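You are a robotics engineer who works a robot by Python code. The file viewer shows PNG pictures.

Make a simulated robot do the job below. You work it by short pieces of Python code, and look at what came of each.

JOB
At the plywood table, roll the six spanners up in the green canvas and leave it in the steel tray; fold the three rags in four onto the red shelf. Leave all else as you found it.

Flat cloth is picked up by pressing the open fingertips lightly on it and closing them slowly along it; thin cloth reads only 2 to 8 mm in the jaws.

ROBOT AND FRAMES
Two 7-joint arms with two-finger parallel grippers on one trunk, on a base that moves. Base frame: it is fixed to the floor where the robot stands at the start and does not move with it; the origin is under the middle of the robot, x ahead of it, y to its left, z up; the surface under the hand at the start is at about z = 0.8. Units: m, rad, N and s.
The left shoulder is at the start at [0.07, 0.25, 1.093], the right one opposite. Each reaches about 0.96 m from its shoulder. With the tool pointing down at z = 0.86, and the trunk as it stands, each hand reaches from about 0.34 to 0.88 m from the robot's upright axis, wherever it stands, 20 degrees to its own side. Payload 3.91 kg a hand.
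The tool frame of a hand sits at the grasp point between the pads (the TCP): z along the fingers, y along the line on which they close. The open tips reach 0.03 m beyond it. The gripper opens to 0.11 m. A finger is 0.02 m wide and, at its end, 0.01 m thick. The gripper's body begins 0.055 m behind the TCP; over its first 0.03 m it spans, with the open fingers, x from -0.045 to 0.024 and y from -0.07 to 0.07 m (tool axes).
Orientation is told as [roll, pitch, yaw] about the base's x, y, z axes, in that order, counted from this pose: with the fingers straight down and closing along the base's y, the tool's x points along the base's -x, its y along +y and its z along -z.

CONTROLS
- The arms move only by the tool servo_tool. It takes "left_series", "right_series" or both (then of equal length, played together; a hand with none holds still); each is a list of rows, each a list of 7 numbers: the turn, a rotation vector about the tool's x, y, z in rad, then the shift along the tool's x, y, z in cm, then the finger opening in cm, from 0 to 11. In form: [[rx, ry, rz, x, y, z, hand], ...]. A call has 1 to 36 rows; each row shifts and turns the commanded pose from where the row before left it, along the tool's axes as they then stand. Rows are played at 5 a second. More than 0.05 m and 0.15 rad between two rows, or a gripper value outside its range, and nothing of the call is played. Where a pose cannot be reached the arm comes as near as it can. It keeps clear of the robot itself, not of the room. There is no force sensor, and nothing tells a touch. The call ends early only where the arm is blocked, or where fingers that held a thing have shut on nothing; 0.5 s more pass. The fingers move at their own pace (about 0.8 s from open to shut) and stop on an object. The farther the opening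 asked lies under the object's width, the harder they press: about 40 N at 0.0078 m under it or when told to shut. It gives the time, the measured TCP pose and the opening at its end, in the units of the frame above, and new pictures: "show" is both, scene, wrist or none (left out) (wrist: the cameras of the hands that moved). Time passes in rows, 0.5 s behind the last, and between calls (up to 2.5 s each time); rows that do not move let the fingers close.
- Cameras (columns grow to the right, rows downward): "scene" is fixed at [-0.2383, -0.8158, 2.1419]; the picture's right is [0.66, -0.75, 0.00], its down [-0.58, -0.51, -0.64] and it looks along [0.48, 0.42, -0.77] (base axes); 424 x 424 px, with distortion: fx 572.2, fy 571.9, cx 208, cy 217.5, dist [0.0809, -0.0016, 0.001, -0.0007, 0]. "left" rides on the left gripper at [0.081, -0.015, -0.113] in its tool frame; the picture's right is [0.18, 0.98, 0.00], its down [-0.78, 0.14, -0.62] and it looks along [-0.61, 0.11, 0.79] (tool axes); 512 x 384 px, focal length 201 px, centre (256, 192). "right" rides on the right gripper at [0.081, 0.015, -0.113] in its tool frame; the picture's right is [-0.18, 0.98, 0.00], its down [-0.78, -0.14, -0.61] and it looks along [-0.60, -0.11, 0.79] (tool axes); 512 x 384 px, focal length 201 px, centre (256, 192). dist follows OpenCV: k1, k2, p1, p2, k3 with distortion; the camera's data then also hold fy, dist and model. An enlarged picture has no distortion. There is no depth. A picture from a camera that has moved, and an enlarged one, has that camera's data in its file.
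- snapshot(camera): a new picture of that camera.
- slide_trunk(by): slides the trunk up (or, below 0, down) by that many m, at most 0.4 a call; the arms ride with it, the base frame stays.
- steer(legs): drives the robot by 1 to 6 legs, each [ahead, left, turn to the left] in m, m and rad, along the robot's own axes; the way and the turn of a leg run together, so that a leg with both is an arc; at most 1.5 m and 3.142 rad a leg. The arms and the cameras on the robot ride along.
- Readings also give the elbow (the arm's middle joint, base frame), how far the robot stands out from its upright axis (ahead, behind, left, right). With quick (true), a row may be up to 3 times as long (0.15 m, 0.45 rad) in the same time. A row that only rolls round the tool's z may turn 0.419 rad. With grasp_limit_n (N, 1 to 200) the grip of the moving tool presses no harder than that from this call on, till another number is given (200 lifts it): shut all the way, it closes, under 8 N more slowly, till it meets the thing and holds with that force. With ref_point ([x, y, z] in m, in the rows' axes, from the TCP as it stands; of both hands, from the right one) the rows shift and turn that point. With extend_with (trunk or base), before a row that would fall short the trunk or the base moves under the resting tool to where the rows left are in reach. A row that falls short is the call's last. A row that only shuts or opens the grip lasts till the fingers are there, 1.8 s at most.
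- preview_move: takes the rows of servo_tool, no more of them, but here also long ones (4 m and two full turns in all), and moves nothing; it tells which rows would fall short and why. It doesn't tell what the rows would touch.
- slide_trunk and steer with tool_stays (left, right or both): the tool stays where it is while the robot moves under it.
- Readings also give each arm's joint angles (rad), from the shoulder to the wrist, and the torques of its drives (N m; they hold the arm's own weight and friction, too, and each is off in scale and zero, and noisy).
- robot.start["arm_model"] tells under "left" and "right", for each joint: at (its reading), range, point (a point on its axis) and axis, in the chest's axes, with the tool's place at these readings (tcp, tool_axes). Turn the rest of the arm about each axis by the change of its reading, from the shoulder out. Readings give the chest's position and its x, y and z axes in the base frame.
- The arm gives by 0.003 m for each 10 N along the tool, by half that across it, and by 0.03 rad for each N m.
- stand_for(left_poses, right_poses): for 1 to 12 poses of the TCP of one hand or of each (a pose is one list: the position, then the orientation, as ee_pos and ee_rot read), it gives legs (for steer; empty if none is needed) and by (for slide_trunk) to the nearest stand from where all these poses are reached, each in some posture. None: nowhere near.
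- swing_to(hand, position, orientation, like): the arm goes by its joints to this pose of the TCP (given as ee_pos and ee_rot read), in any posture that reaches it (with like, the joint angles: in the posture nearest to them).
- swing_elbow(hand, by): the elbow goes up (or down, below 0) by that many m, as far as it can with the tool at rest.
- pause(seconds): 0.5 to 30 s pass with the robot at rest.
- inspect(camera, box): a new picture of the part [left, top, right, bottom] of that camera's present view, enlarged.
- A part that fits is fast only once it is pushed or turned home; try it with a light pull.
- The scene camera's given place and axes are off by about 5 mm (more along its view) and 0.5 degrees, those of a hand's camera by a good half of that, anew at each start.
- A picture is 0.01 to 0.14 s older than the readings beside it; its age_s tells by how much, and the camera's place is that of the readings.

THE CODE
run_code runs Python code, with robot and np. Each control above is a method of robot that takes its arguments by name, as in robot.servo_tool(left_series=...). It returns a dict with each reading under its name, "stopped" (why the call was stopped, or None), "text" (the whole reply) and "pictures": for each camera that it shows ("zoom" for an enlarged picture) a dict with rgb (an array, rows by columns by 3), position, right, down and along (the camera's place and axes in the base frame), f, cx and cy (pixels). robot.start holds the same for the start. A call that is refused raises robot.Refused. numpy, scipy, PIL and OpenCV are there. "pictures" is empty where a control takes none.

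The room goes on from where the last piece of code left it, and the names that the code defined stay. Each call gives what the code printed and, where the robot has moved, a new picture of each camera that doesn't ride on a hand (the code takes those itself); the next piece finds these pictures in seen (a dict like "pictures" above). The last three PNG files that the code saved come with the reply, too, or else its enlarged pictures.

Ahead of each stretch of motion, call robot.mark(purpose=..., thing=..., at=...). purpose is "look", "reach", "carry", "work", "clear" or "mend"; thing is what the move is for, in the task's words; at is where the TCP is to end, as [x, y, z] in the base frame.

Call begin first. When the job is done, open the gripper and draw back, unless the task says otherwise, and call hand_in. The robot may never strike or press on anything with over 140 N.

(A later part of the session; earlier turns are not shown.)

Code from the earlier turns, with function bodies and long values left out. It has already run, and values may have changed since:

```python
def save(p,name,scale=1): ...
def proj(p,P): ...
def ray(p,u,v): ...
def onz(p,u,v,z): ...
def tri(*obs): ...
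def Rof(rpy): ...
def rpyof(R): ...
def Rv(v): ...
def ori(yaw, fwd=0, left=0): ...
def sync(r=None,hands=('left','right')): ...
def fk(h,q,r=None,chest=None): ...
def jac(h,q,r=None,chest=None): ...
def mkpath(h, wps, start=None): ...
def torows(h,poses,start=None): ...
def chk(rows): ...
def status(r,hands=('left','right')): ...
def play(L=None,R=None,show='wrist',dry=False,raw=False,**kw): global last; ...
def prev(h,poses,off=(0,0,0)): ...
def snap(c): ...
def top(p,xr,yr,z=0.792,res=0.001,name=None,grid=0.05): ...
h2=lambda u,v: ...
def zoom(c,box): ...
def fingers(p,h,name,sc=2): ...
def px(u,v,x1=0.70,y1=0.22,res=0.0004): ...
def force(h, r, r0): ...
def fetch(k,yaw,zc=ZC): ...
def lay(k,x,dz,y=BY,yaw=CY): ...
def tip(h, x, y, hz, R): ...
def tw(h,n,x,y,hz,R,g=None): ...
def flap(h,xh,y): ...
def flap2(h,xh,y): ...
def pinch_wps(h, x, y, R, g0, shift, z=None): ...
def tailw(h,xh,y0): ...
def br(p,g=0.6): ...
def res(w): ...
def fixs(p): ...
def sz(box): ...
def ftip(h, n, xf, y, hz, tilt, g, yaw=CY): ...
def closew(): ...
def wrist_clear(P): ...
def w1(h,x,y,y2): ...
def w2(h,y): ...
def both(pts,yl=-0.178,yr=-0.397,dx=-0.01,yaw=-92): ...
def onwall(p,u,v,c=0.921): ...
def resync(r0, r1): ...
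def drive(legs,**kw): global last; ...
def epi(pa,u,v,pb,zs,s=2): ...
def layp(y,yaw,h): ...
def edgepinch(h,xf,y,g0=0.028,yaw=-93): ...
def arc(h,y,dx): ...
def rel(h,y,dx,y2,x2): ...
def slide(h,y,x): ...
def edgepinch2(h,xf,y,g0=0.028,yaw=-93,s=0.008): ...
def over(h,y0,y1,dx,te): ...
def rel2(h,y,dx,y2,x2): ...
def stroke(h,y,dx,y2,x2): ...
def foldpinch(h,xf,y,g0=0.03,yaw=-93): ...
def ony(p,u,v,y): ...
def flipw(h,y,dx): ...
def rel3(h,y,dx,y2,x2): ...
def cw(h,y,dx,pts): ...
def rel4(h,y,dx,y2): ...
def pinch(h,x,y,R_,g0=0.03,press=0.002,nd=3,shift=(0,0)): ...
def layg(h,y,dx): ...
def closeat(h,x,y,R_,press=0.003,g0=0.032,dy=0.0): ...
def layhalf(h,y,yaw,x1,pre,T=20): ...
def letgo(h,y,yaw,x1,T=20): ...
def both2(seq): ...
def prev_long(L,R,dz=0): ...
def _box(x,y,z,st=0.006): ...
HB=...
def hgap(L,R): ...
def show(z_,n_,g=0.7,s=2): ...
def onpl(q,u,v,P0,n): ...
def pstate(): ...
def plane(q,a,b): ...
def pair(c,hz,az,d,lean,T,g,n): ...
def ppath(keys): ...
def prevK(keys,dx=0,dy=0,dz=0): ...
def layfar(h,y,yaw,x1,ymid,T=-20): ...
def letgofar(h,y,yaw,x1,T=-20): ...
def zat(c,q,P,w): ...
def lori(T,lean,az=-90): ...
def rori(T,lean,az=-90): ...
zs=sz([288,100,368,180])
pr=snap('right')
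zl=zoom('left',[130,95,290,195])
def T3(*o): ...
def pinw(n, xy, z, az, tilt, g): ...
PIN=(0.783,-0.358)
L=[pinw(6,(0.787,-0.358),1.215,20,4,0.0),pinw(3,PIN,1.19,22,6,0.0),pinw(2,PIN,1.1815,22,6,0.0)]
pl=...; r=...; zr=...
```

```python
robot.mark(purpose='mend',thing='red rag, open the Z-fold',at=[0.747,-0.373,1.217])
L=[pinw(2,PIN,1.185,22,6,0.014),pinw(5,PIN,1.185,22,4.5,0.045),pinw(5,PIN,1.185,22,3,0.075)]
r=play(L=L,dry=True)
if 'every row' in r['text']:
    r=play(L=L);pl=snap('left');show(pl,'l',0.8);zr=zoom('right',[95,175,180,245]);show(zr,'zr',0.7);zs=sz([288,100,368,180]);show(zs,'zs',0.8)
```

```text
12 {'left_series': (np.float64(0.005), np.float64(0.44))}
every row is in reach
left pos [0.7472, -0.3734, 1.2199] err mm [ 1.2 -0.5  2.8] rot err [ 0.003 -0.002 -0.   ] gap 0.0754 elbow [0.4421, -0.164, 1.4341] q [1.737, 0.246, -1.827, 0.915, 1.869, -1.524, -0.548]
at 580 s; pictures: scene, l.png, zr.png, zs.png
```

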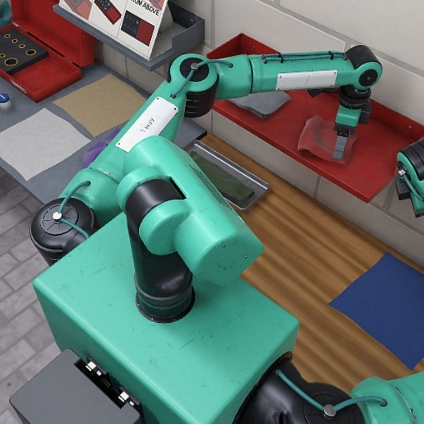

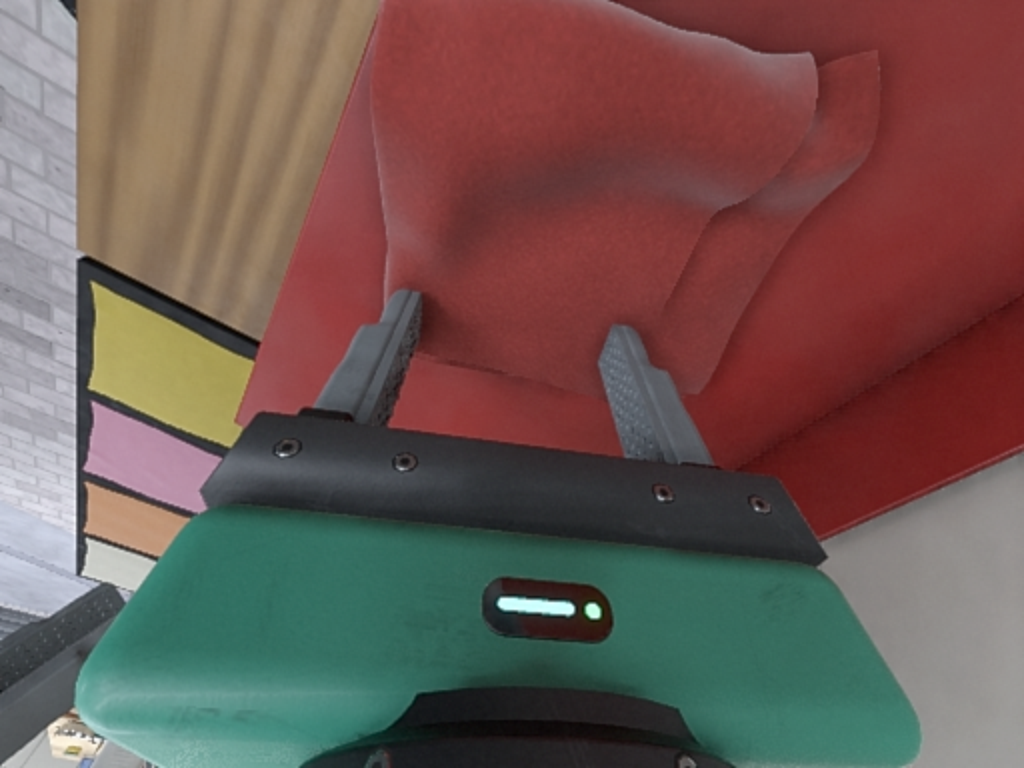

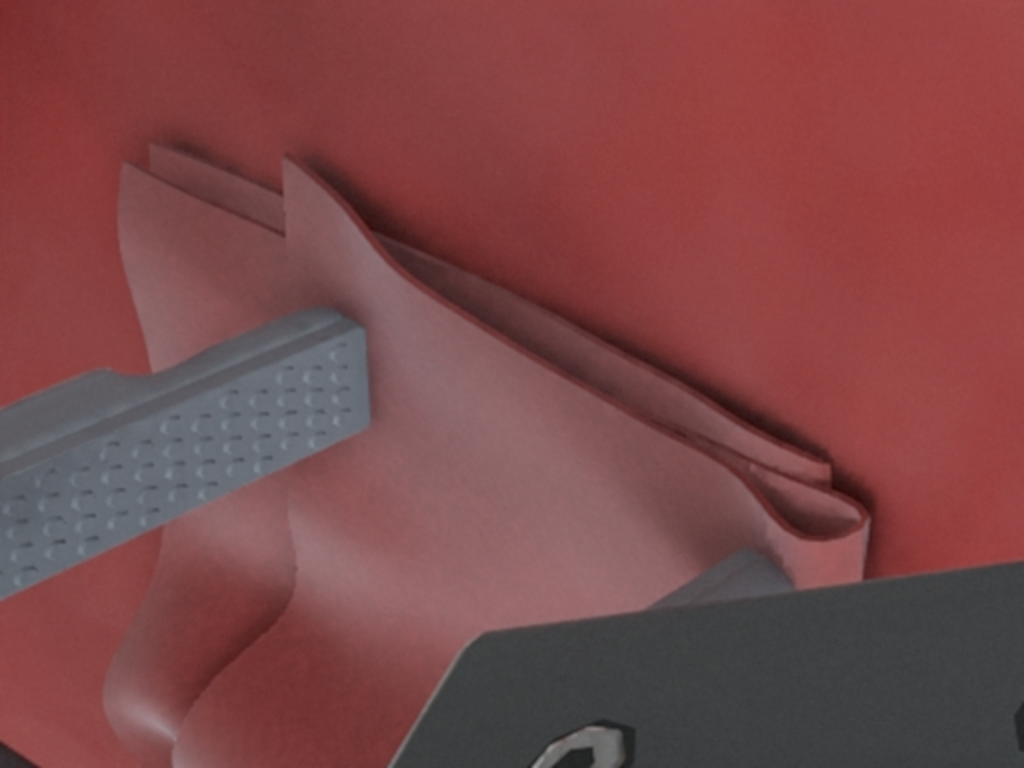

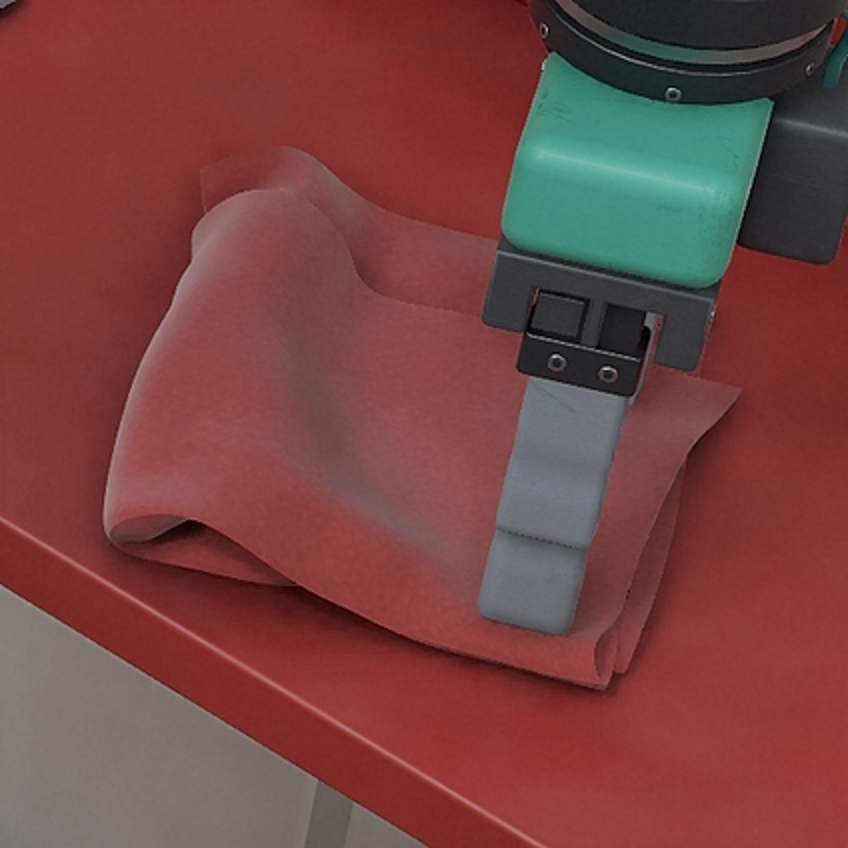

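```python
robot.mark(purpose='mend',thing='red rag, slide back to its place',at=[0.75,-0.29,1.217])
C0=np.array([0.755,-0.337]);DC=np.array([0.02,0.075]);DA=-19
def slidew(n,s,z=1.1865,tilt=0,g=0.075):
    a=np.radians(DA*s);M=np.array([[np.cos(a),-np.sin(a)],[np.sin(a),np.cos(a)]])
    return pinw(n,C0+DC*s+M@(np.array(PIN)-C0),z,22+DA*s,tilt,g)
L=[slidew(2,0),slidew(3,0.22)]
r=play(L=L);pl=snap('left');show(pl,'l',0.8);zr=zoom('right',[95,175,180,245]);show(zr,'zr',0.7);zs=sz([288,100,368,180]);show(zs,'zs',0.8)
```

```text
left pos [0.746, -0.3564, 1.2183] err mm [-0.3 -0.2  1.8] rot err [-0.003 -0.003 -0.002] gap 0.0754 elbow [0.4358, -0.144, 1.44] q [1.758, 0.297, -1.854, 0.993, 1.843, -1.475, -0.6]
at 581 s; pictures: scene, l.png, zr.png, zs.png
```

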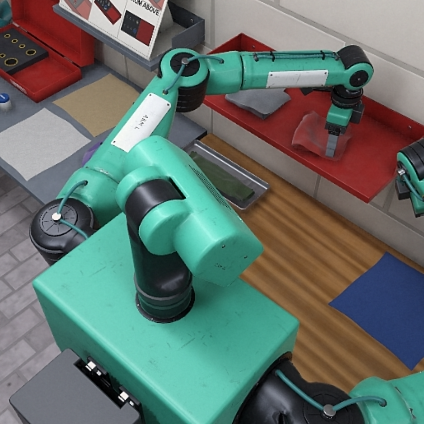

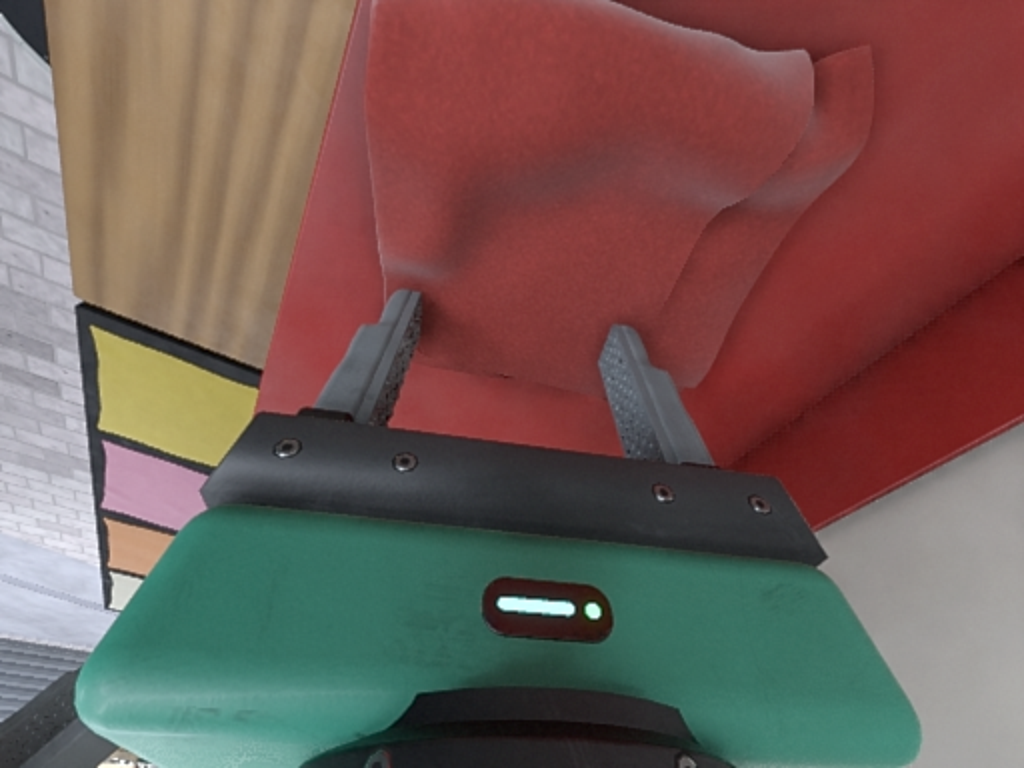

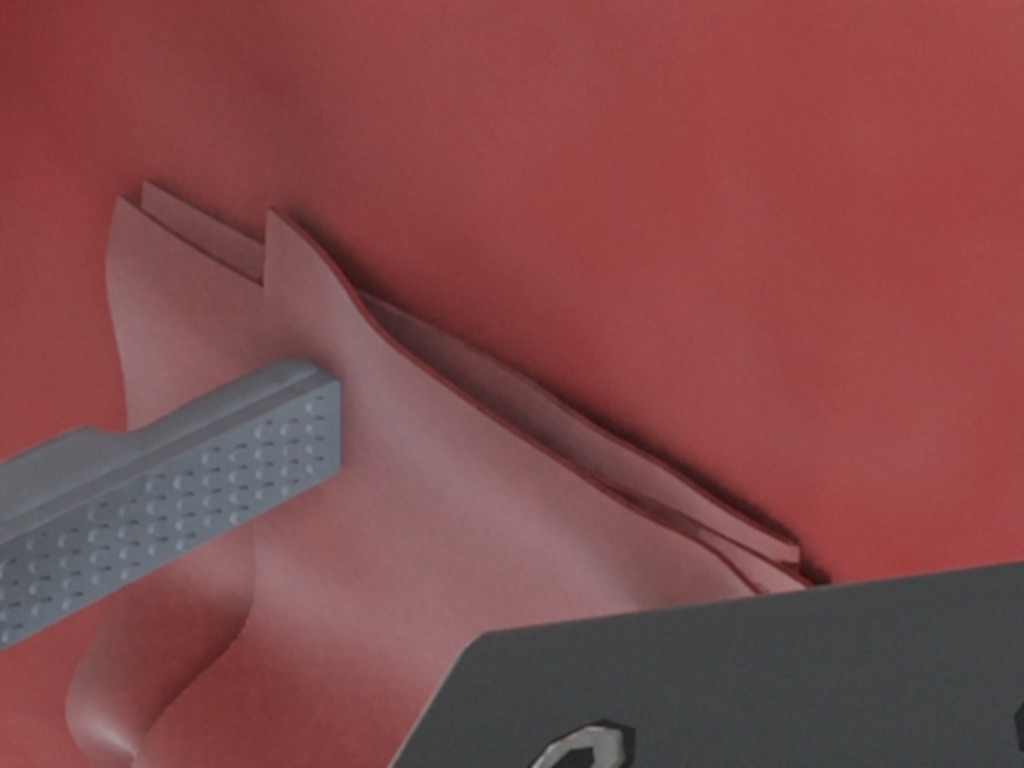

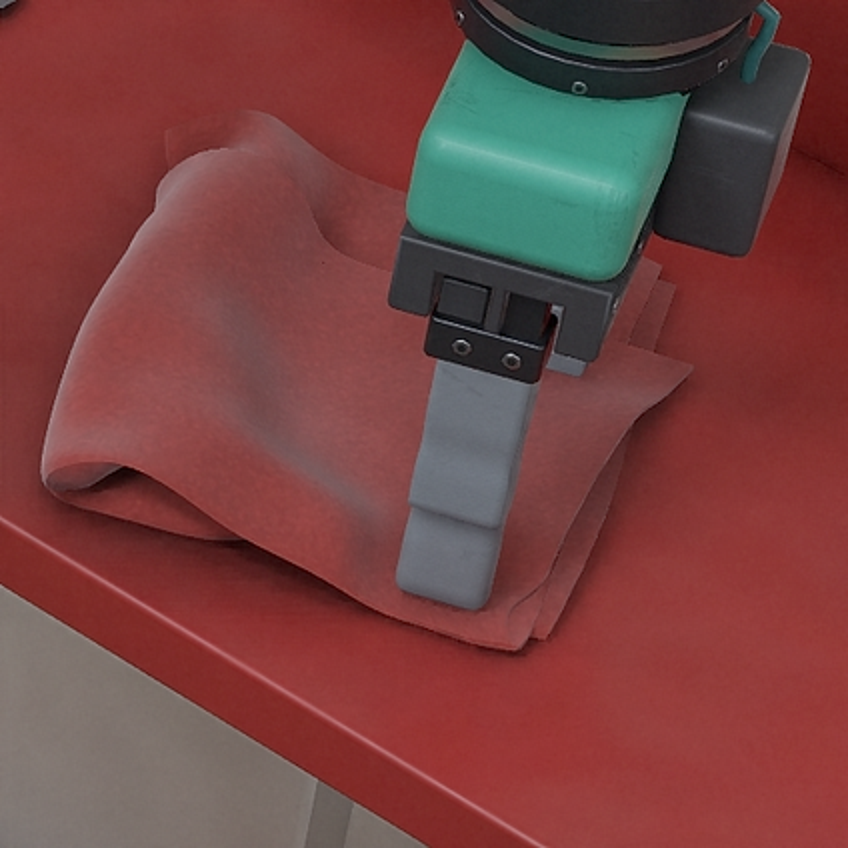

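```python
L=[slidew(3,0.5),slidew(4,0.9),slidew(2,1.0),slidew(3,1.0,z=1.225)]
r=play(L=L);pl=snap('left');show(pl,'l',0.8);zr=zoom('right',[75,195,175,280]);show(zr,'zr',0.7);zs=sz([215,55,345,185]);show(zs,'zs',0.8)
```

```text
left pos [0.7535, -0.2935, 1.2554] err mm [ 0.3 -0.4  0.4] rot err [-0.     0.003  0.   ] gap 0.0754 elbow [0.4239, -0.1121, 1.4509] q [1.789, 0.382, -1.817, 0.972, 1.831, -1.552, -0.955]
at 584 s; pictures: scene, l.png, zr.png, zs.png
```

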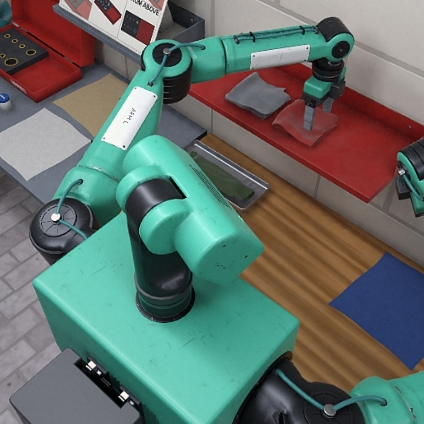

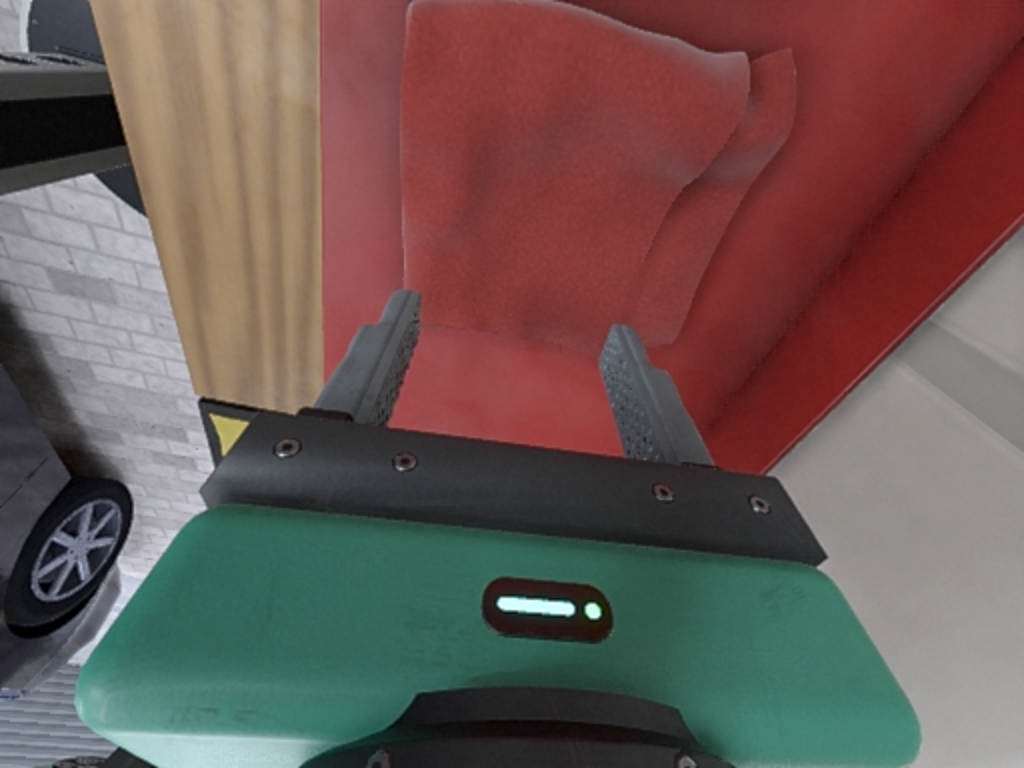

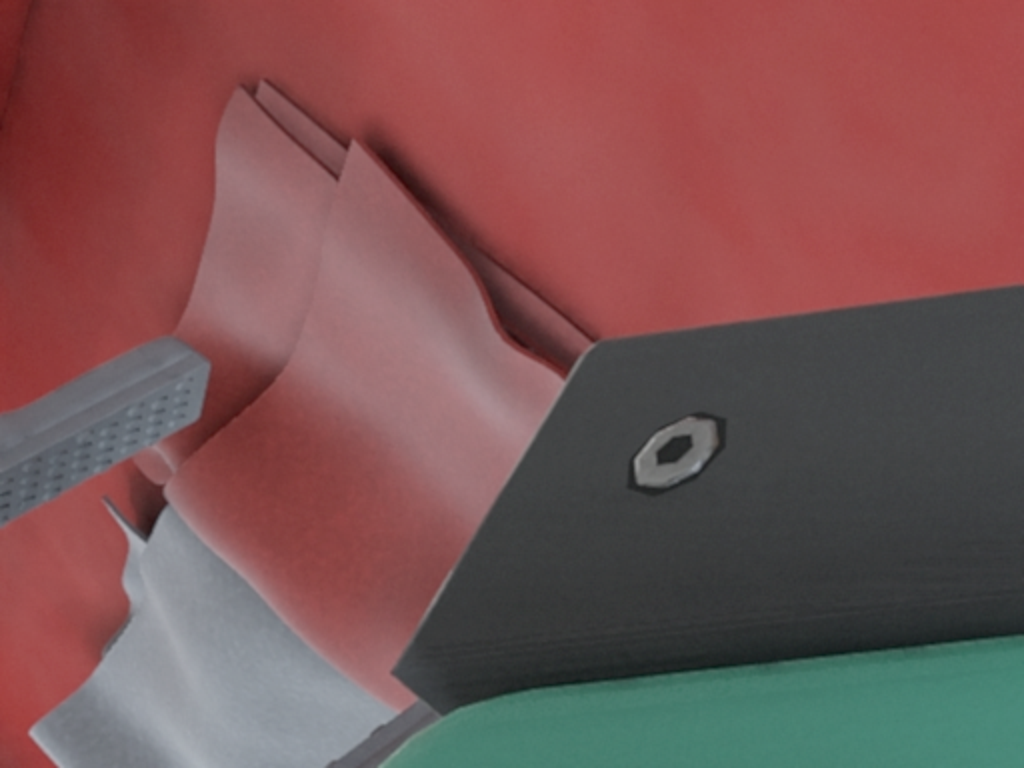

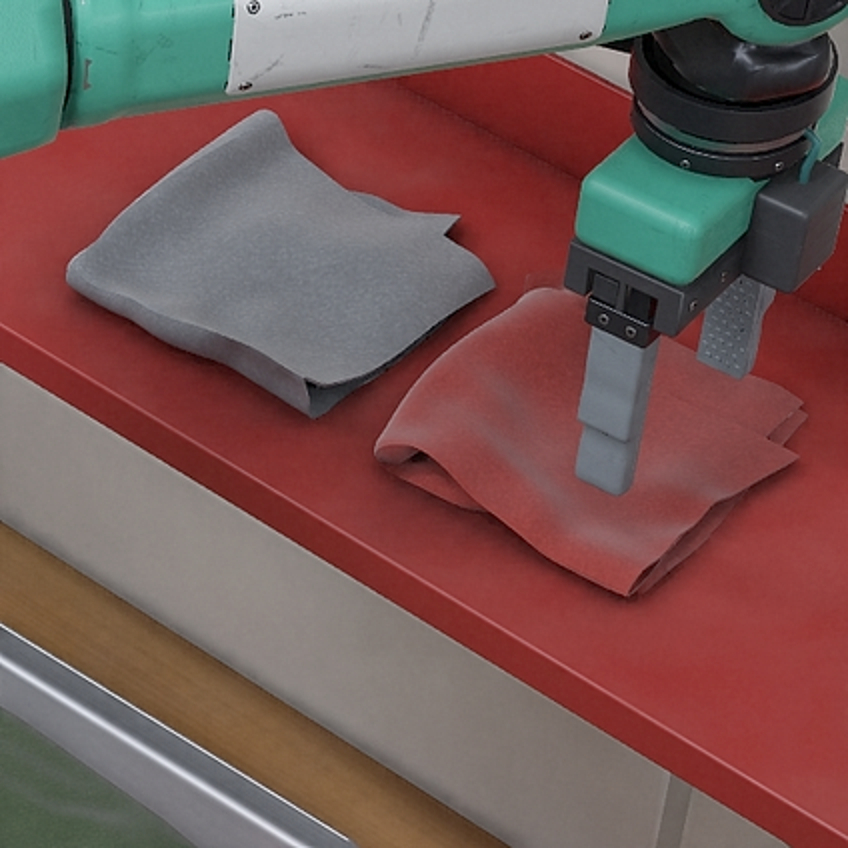

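```python
print('outer fold back end',T3((pl,748,56),(zr,165,487)),T3((pl,745,53),(zs,548,290)))
print('corner4',T3((zr,353,140),(zs,799,457)),'corner3',T3((zr,243,87),(zs,803,402),(pl,675,343)))
top(zs,(0.64,0.90),(-0.38,0.0),z=1.186,res=0.0005,name='ts.png')
zr2=zoom('right',[80,225,130,265]);show(zr2,'zr',0.7)
```

```text
outer fold back end (array([ 0.8179, -0.1914,  1.1858]), array([0.0035, 0.0035])) (array([ 0.8117, -0.1994,  1.2018]), array([0.0091, 0.0091]))
corner4 (array([ 0.8155, -0.3274,  1.1799]), array([0.0045, 0.0045])) corner3 (array([ 0.8482, -0.3086,  1.1769]), array([0.0063, 0.0043, 0.002 ]))
at 584 s; pictures: ts.png, zr.png
```

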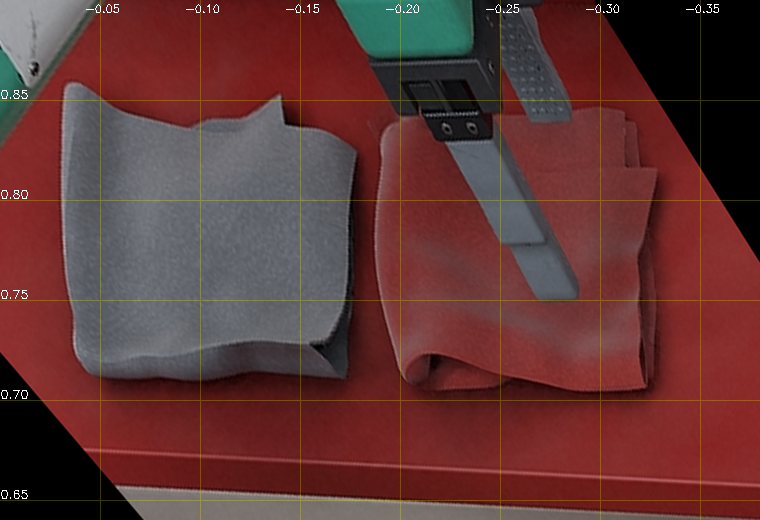

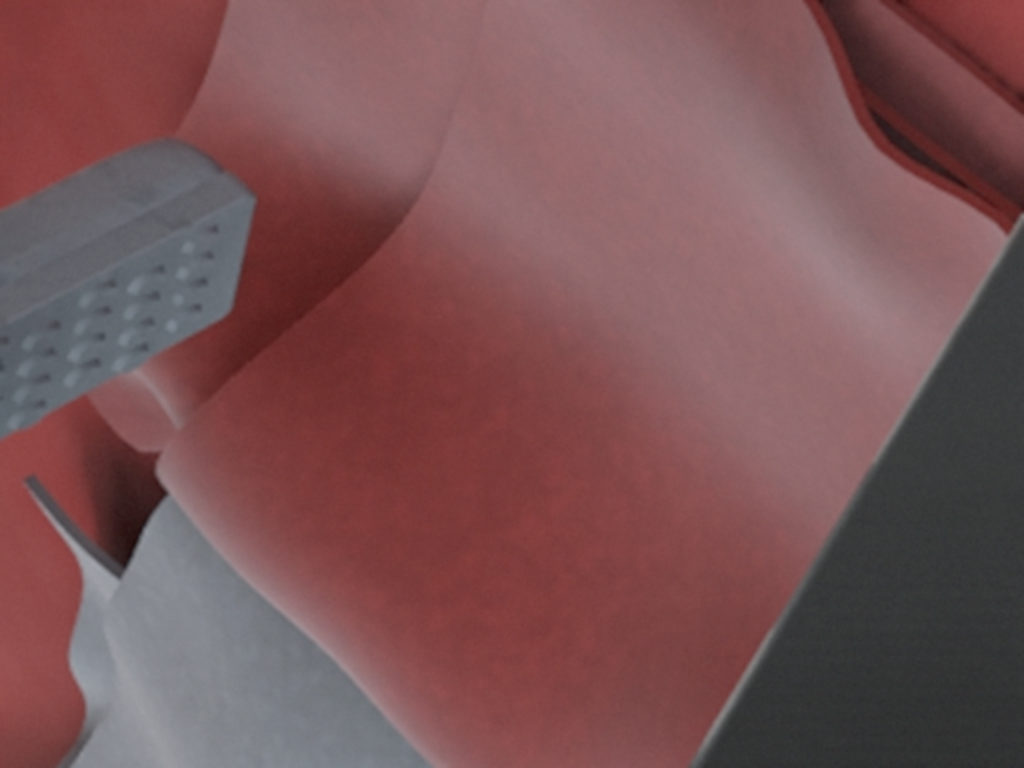

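```python
robot.mark(purpose='reach',thing='blue rag, middle line',at=[0.70,-0.657,0.83])
RL=ori(-6,18);RR=ori(-186,31)
L=[tw('left',6,0.60,-0.34,0.44,ori(-70,12),0.05),tw('left',7,0.55,-0.50,0.28,ori(-38,18),0.032),tw('left',9,0.607,-0.645,0.04,RL,0.032)]
R=[tw('right',6,0.68,-0.70,0.30,ori(-205,30),0.032),tw('right',10,0.825,-0.669,0.04,RR,0.032)]
def shelf_clear(P):
    out=[]
    lo=np.array([0.655,-0.522,1.157]);hi=np.array([0.92,0.09,1.21])
    for p,R_,g in P:
        pts=np.vstack([p+HB@R_.T,p+_box((0.06,0.105),(-0.035,0.035),(-0.135,-0.09),0.01)@R_.T,p+_box((-0.01,0.01),(-0.05,0.05),(-0.05,0.03),0.01)@R_.T])
        out.append(np.linalg.norm(np.maximum(np.maximum(lo-pts,pts-hi),0),axis=1).min())
    return np.round(out,3)
def wallx(P): return round(max((p+np.vstack([HB,_box((0.06,0.105),(-0.035,0.035),(-0.135,-0.09),0.01)])@R_.T)[:,0].max() for p,R_,g in P),3)
print(shelf_clear(mkpath('left',L)),shelf_clear(mkpath('right',R)),wallx(mkpath('right',R)),min(hgap(L,R)))
r=play(L=L,R=R,dry=True)
```

```text
[0.021 0.025 0.03  0.035 0.039 0.044 0.042 0.038 0.041 0.05  0.059 0.066
 0.071 0.073 0.078 0.081 0.08  0.085 0.093 0.1   0.107 0.113] [0.074 0.09  0.092 0.095 0.101 0.103 0.103 0.103 0.103 0.109 0.12  0.118
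 0.114 0.112 0.112 0.113] 0.849 0.04
22 {'left_series': (np.float64(0.081), np.float64(4.1)), 'right_series': (np.float64(0.06), np.float64(3.53))}
every row is in reach
at 584 s; pictures: scene
```

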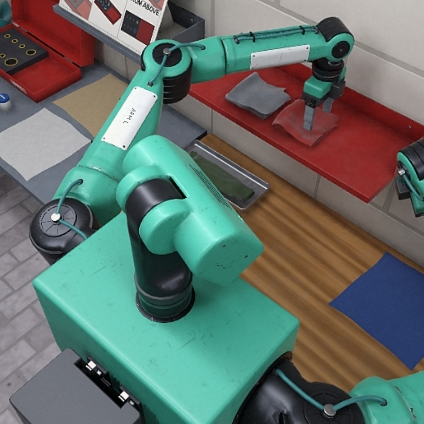

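```python
L[0]=tw('left',6,0.60,-0.34,0.45,ori(-70,12),0.05)
r=play(L=L,R=R,dry=True)
if 'every row' in r['text']:
    r=play(L=L,R=R);pl=snap('left');pr=snap('right')
    top(pl,(0.52,0.92),(-0.85,-0.47),z=0.803,res=0.0006,name='tl.png');top(pr,(0.52,0.92),(-0.85,-0.47),z=0.800,res=0.0006,name='tr.png')
```

```text
22 {'left_series': (np.float64(0.081), np.float64(4.24)), 'right_series': (np.float64(0.06), np.float64(3.53))}
every row is in reach
left pos [0.5976, -0.6454, 0.8719] err mm [-0.1 -0.4  0.2] rot err [ 0.001  0.003 -0.003] gap 0.0315 elbow [0.416, -0.343, 1.2359] q [1.23, -0.206, -2.033, 0.953, 1.147, -0.997, 1.335]
right pos [0.811, -0.6715, 0.8659] err mm [ 1.5 -2.5  0.5] rot err [-0.003  0.    -0.003] gap 0.0309 elbow [0.398, -0.806, 1.1831] q [1.063, 0.208, -1.477, 0.646, -2.248, 0.71, 0.808]
at 590 s; pictures: scene, tl.png, tr.png
```

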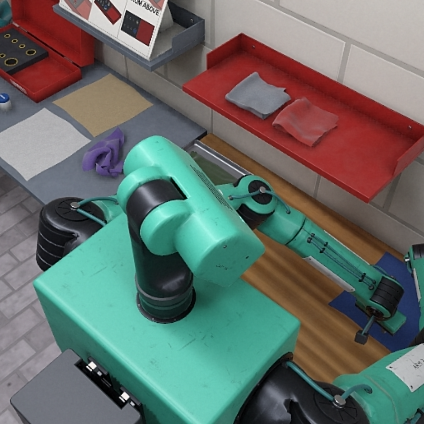

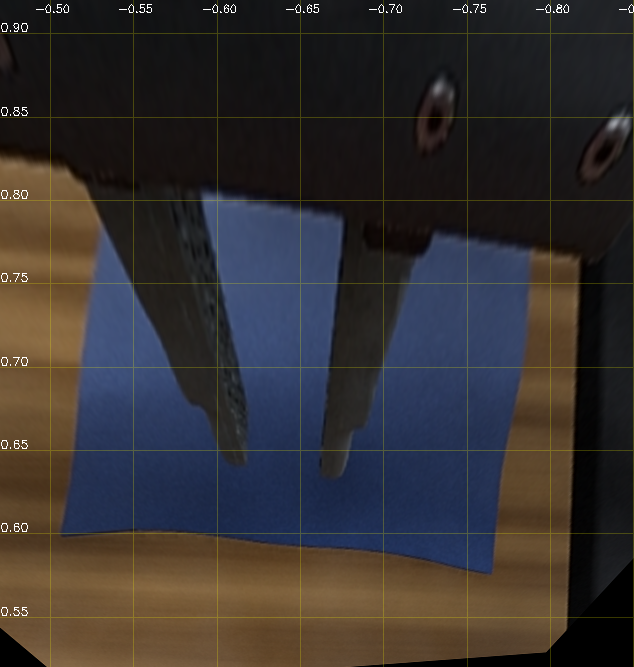

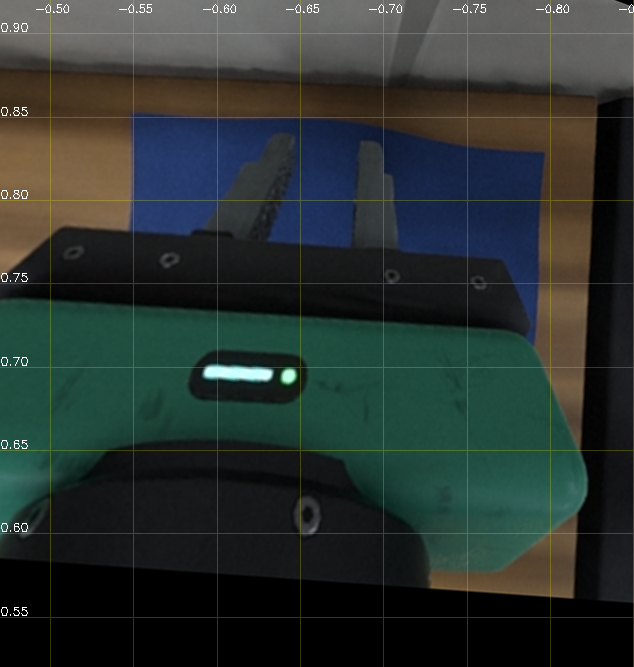

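```python
sync()
PL_=(0.612,-0.640);PR_=(0.833,-0.6735)
L=[tw('left',3,*PL_,0.009,RL,0.032),tw('left',2,*PL_,0.0,RL,0.032)]
R=[tw('right',3,*PR_,0.010,RR,0.032),tw('right',2,*PR_,0.001,RR,0.032)]
r=play(L=L,R=R,dry=True)
if 'every row' in r['text']:
    r=play(L=L,R=R);pl=snap('left');pr=snap('right')
    top(pl,(0.52,0.92),(-0.85,-0.47),z=0.804,res=0.0006,name='tl.png');top(pr,(0.52,0.92),(-0.85,-0.47),z=0.801,res=0.0006,name='tr.png')
```

```text
5 {'left_series': (np.float64(0.001), np.float64(1.34)), 'right_series': (np.float64(0.002), np.float64(1.3))}
every row is in reach
left pos [0.6023, -0.6397, 0.835] err mm [-0.4  0.3  3.3] rot err [-0.006 -0.003 -0.004] gap 0.0315 elbow [0.4009, -0.353, 1.208] q [1.147, -0.232, -2.039, 0.822, 1.122, -0.935, 1.276]
right pos [0.8206, -0.6726, 0.8306] err mm [3.1 0.9 4.2] rot err [-0.005 -0.003  0.007] gap 0.0311 elbow [0.399, -0.7169, 1.1751] q [1.04, -0.016, -1.381, 0.164, -2.058, 0.552, 0.436]
at 591 s; pictures: scene, tl.png, tr.png
```

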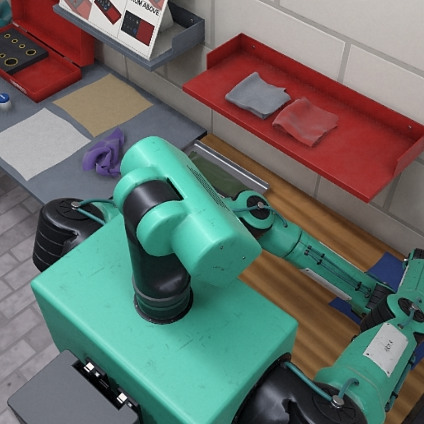

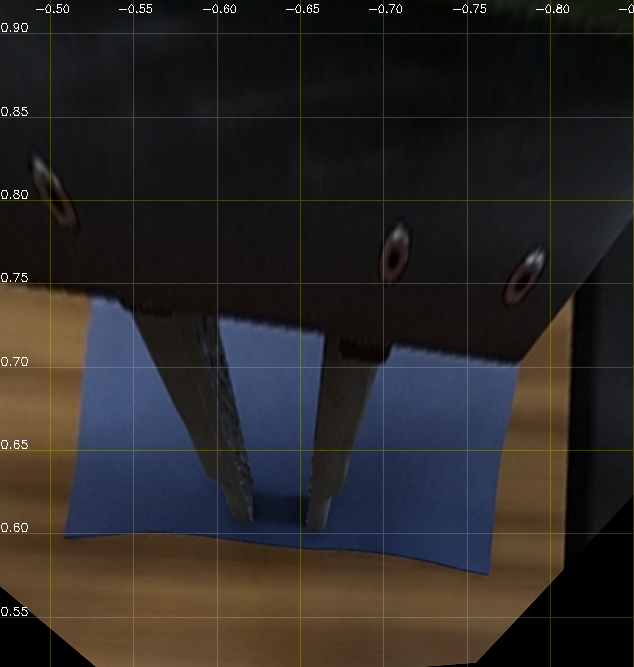

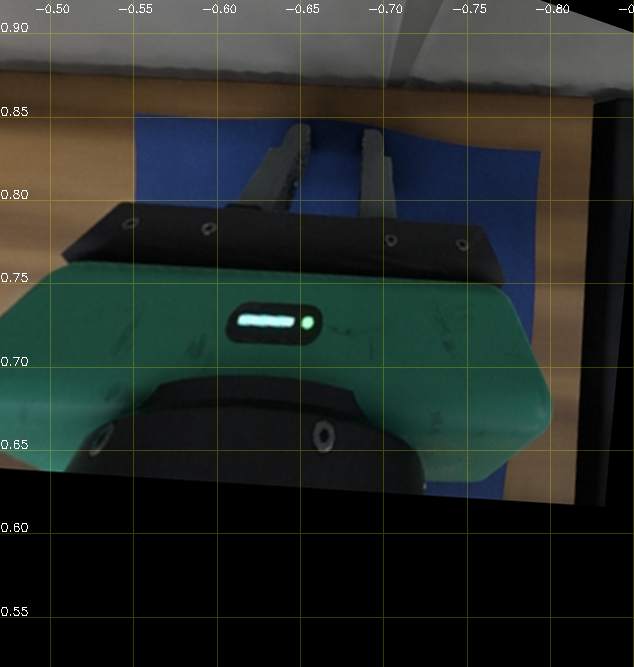

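```python
robot.mark(purpose='work',thing='blue rag, first fold',at=[0.67,-0.655,0.975])
def closex(h,xy,R_,hz,g0=0.032,dx=0.0):
    n=max(2,int(round((g0-0.012)/0.0045)))
    return [tw(h,n,xy[0]+dx*0.6,xy[1],hz,R_,0.012),tw(h,2,xy[0]+dx,xy[1],hz,R_,0.0),(1,None,None,None)]
L=closex('left',PL_,RL,0.001,dx=0.0006)+[tw('left',2,0.612,-0.640,0.022,RL),tw('left',6,0.575,-0.640,0.148,RL)]
R=closex('right',PR_,RR,0.0025,dx=-0.0006)+[tw('right',2,0.8315,-0.6735,0.024,RR),tw('right',6,0.795,-0.6735,0.149,RR)]
print(shelf_clear(mkpath('left',L)).min(),shelf_clear(mkpath('right',R)).min())
r=play(L=L,R=R,dry=True)
if 'every row' in r['text']:
    r=play(L=L,R=R)
    zl=zoom('left',[176,60,336,200]);zr=zoom('right',[176,20,336,180]);show(zl,'l');show(zr,'r')
```

```text
0.105 0.095
15 {'left_series': (np.float64(0.0), np.float64(2.93)), 'right_series': (np.float64(0.0), np.float64(2.88))}
every row is in reach
left pos [0.5651, -0.6394, 0.9794] err mm [-0.6  0.6 -0.3] rot err [ 0.002 -0.004 -0.001] gap 0.0021 elbow [0.4441, -0.303, 1.3107] q [1.431, -0.105, -1.974, 1.319, 1.173, -1.15, 1.501]
right pos [0.7787, -0.6733, 0.975] err mm [-0.8  0.2  0.6] rot err [ 0.002 -0.003  0.007] gap 0.0 elbow [0.392, -0.896, 1.2281] q [1.162, 0.44, -1.473, 1.147, -2.307, 0.962, 0.998]
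at 597 s; pictures: scene, l.png, r.png
```

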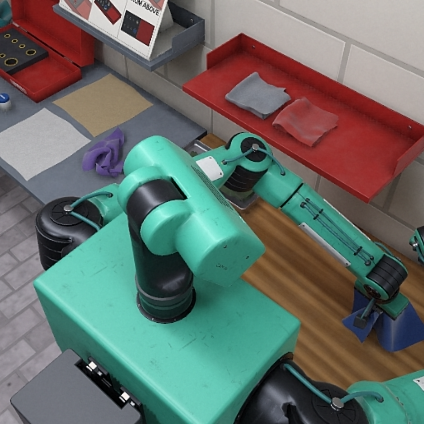

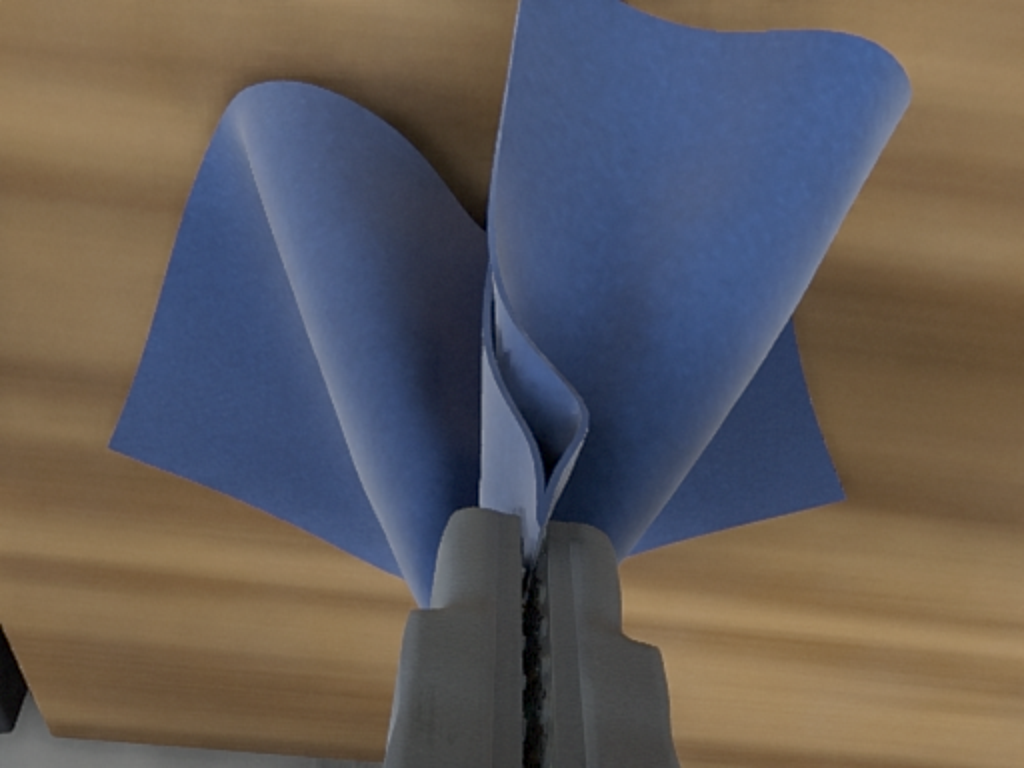

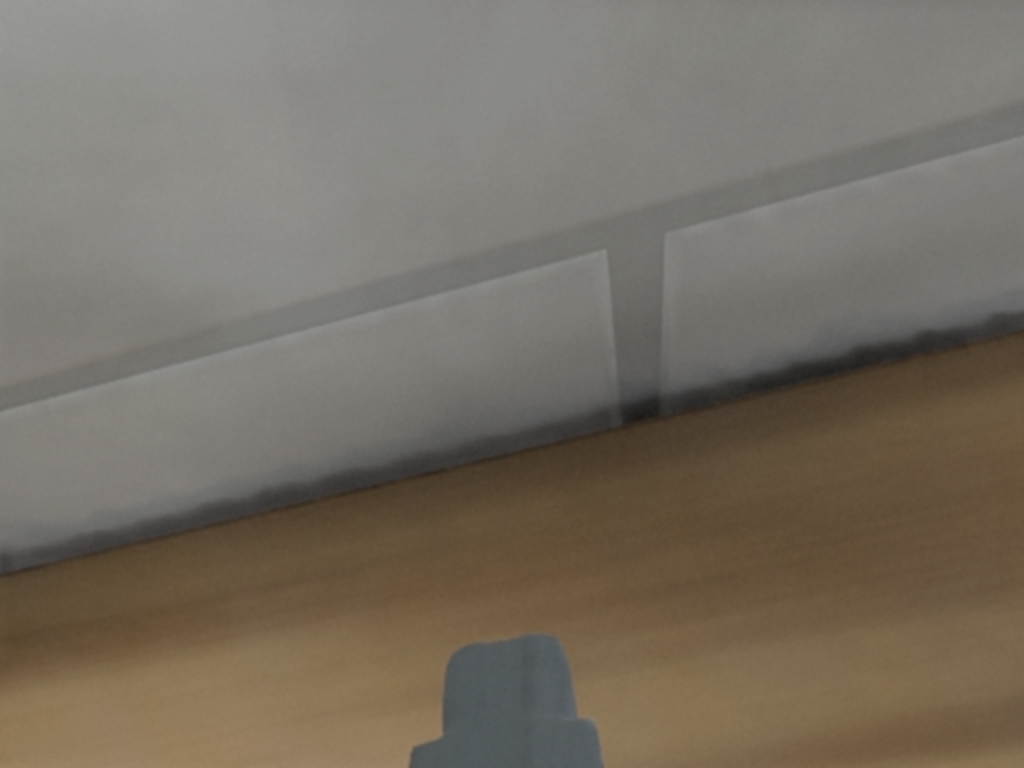

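```python
pl=snap('left');pr=snap('right');zs=sz([334,265,424,355]);show(zs,'zs',0.7);show(pl,'l',0.8);show(pr,'r',0.8)
print(onz(zl,110/2,447/2,0.804).round(3),onz(zl,844/2,498/2,0.804).round(3))
```

```text
[ 0.696 -0.758  0.804] [ 0.696 -0.528  0.804]
at 597 s; pictures: zs.png, l.png, r.png
```

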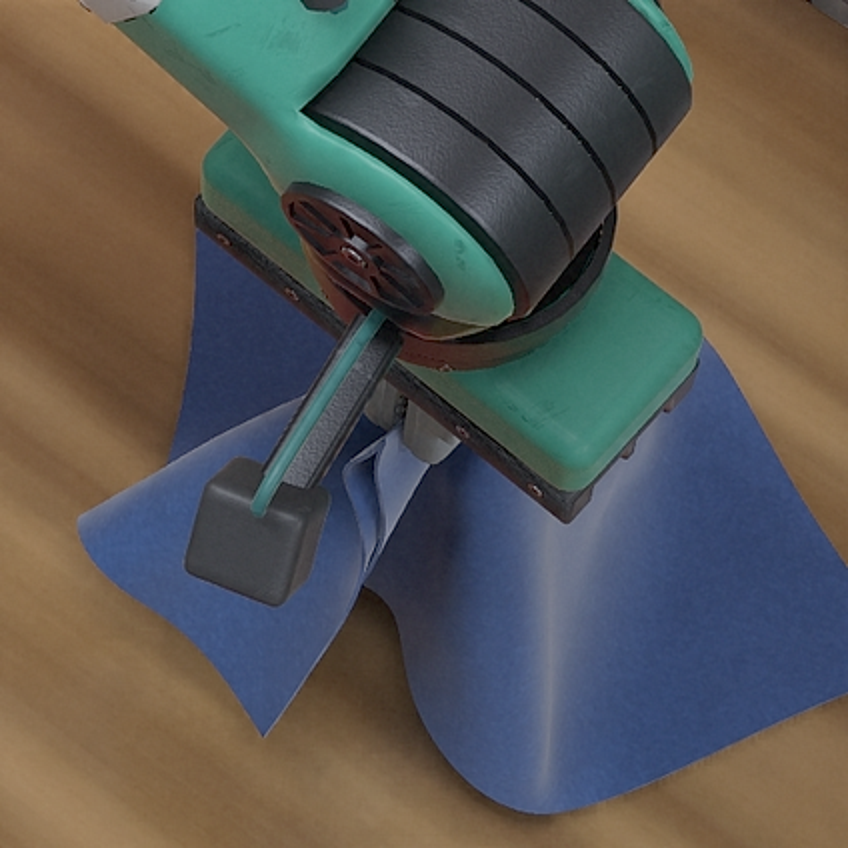

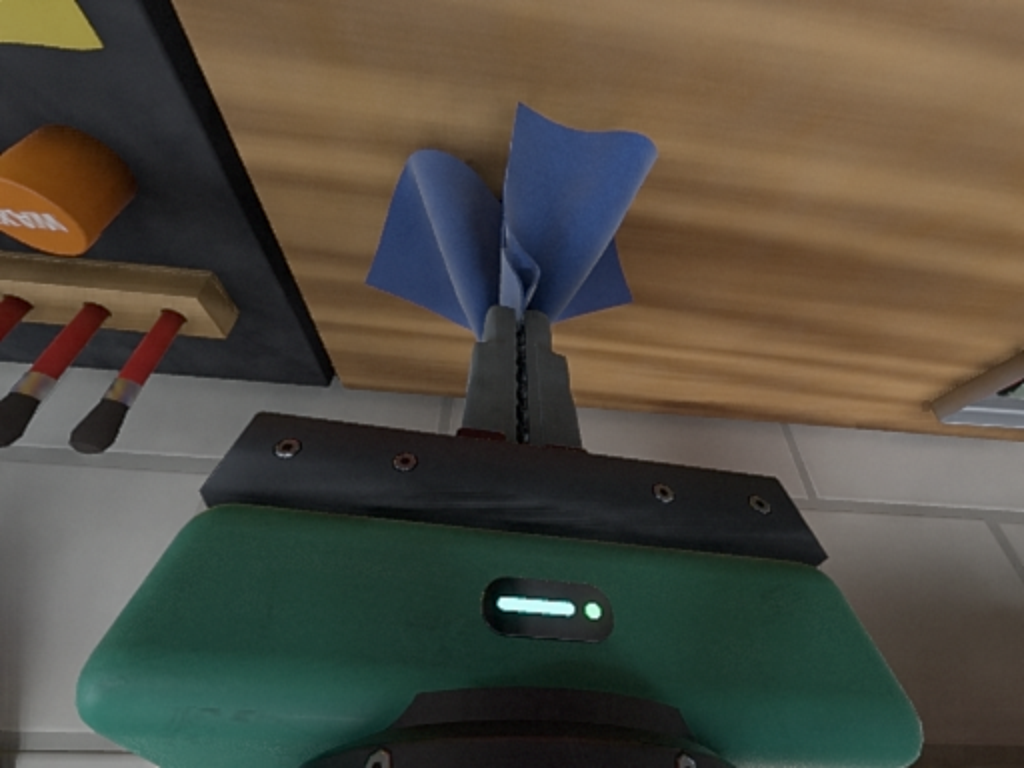

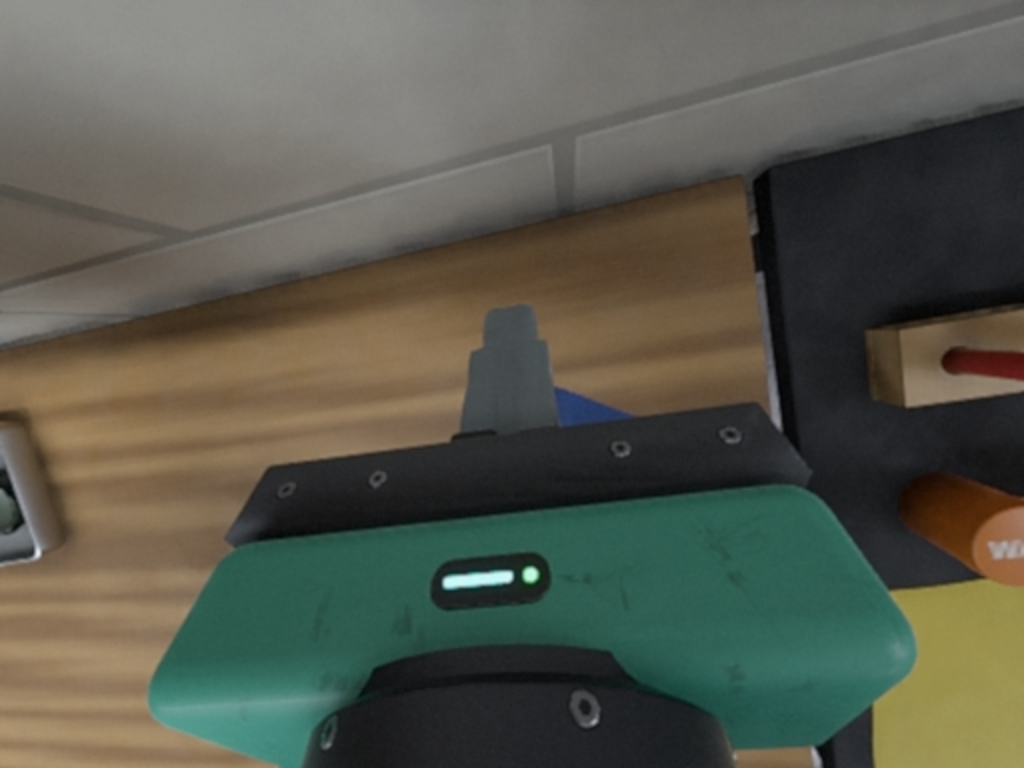

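```python
robot.mark(purpose='mend',thing='blue rag, far end of the middle line',at=[0.735,-0.655,0.83])
RR=ori(-182,6)
R=[tw('right',7,0.745,-0.655,0.05,RR,0.036)]
L=[(1,None,None,None)]
print(hgap(L,R),shelf_clear(mkpath('right',R)),wallx(mkpath('right',R)))
r=play(R=R,dry=True)
if 'every row' in r['text']:
    r=play(R=R);pr=snap('right');show(pr,'r',0.8)
    top(pr,(0.55,0.85),(-0.82,-0.48),z=0.801,res=0.0005,name='tr.png')
```

```text
[0.048, 0.052, 0.057, 0.062, 0.065, 0.068, 0.072] [0.093 0.091 0.089 0.087 0.086 0.086 0.087] 0.833
7 {'right_series': (np.float64(0.063), np.float64(1.48))}
every row is in reach
right pos [0.7411, -0.6543, 0.8797] err mm [-0.8  0.7  0.2] rot err [-0.002 -0.     0.005] gap 0.0359 elbow [0.4049, -0.8112, 1.1981] q [1.105, 0.22, -1.452, 0.723, -1.951, 1.148, 0.578]
at 599 s; pictures: scene, r.png, tr.png
```

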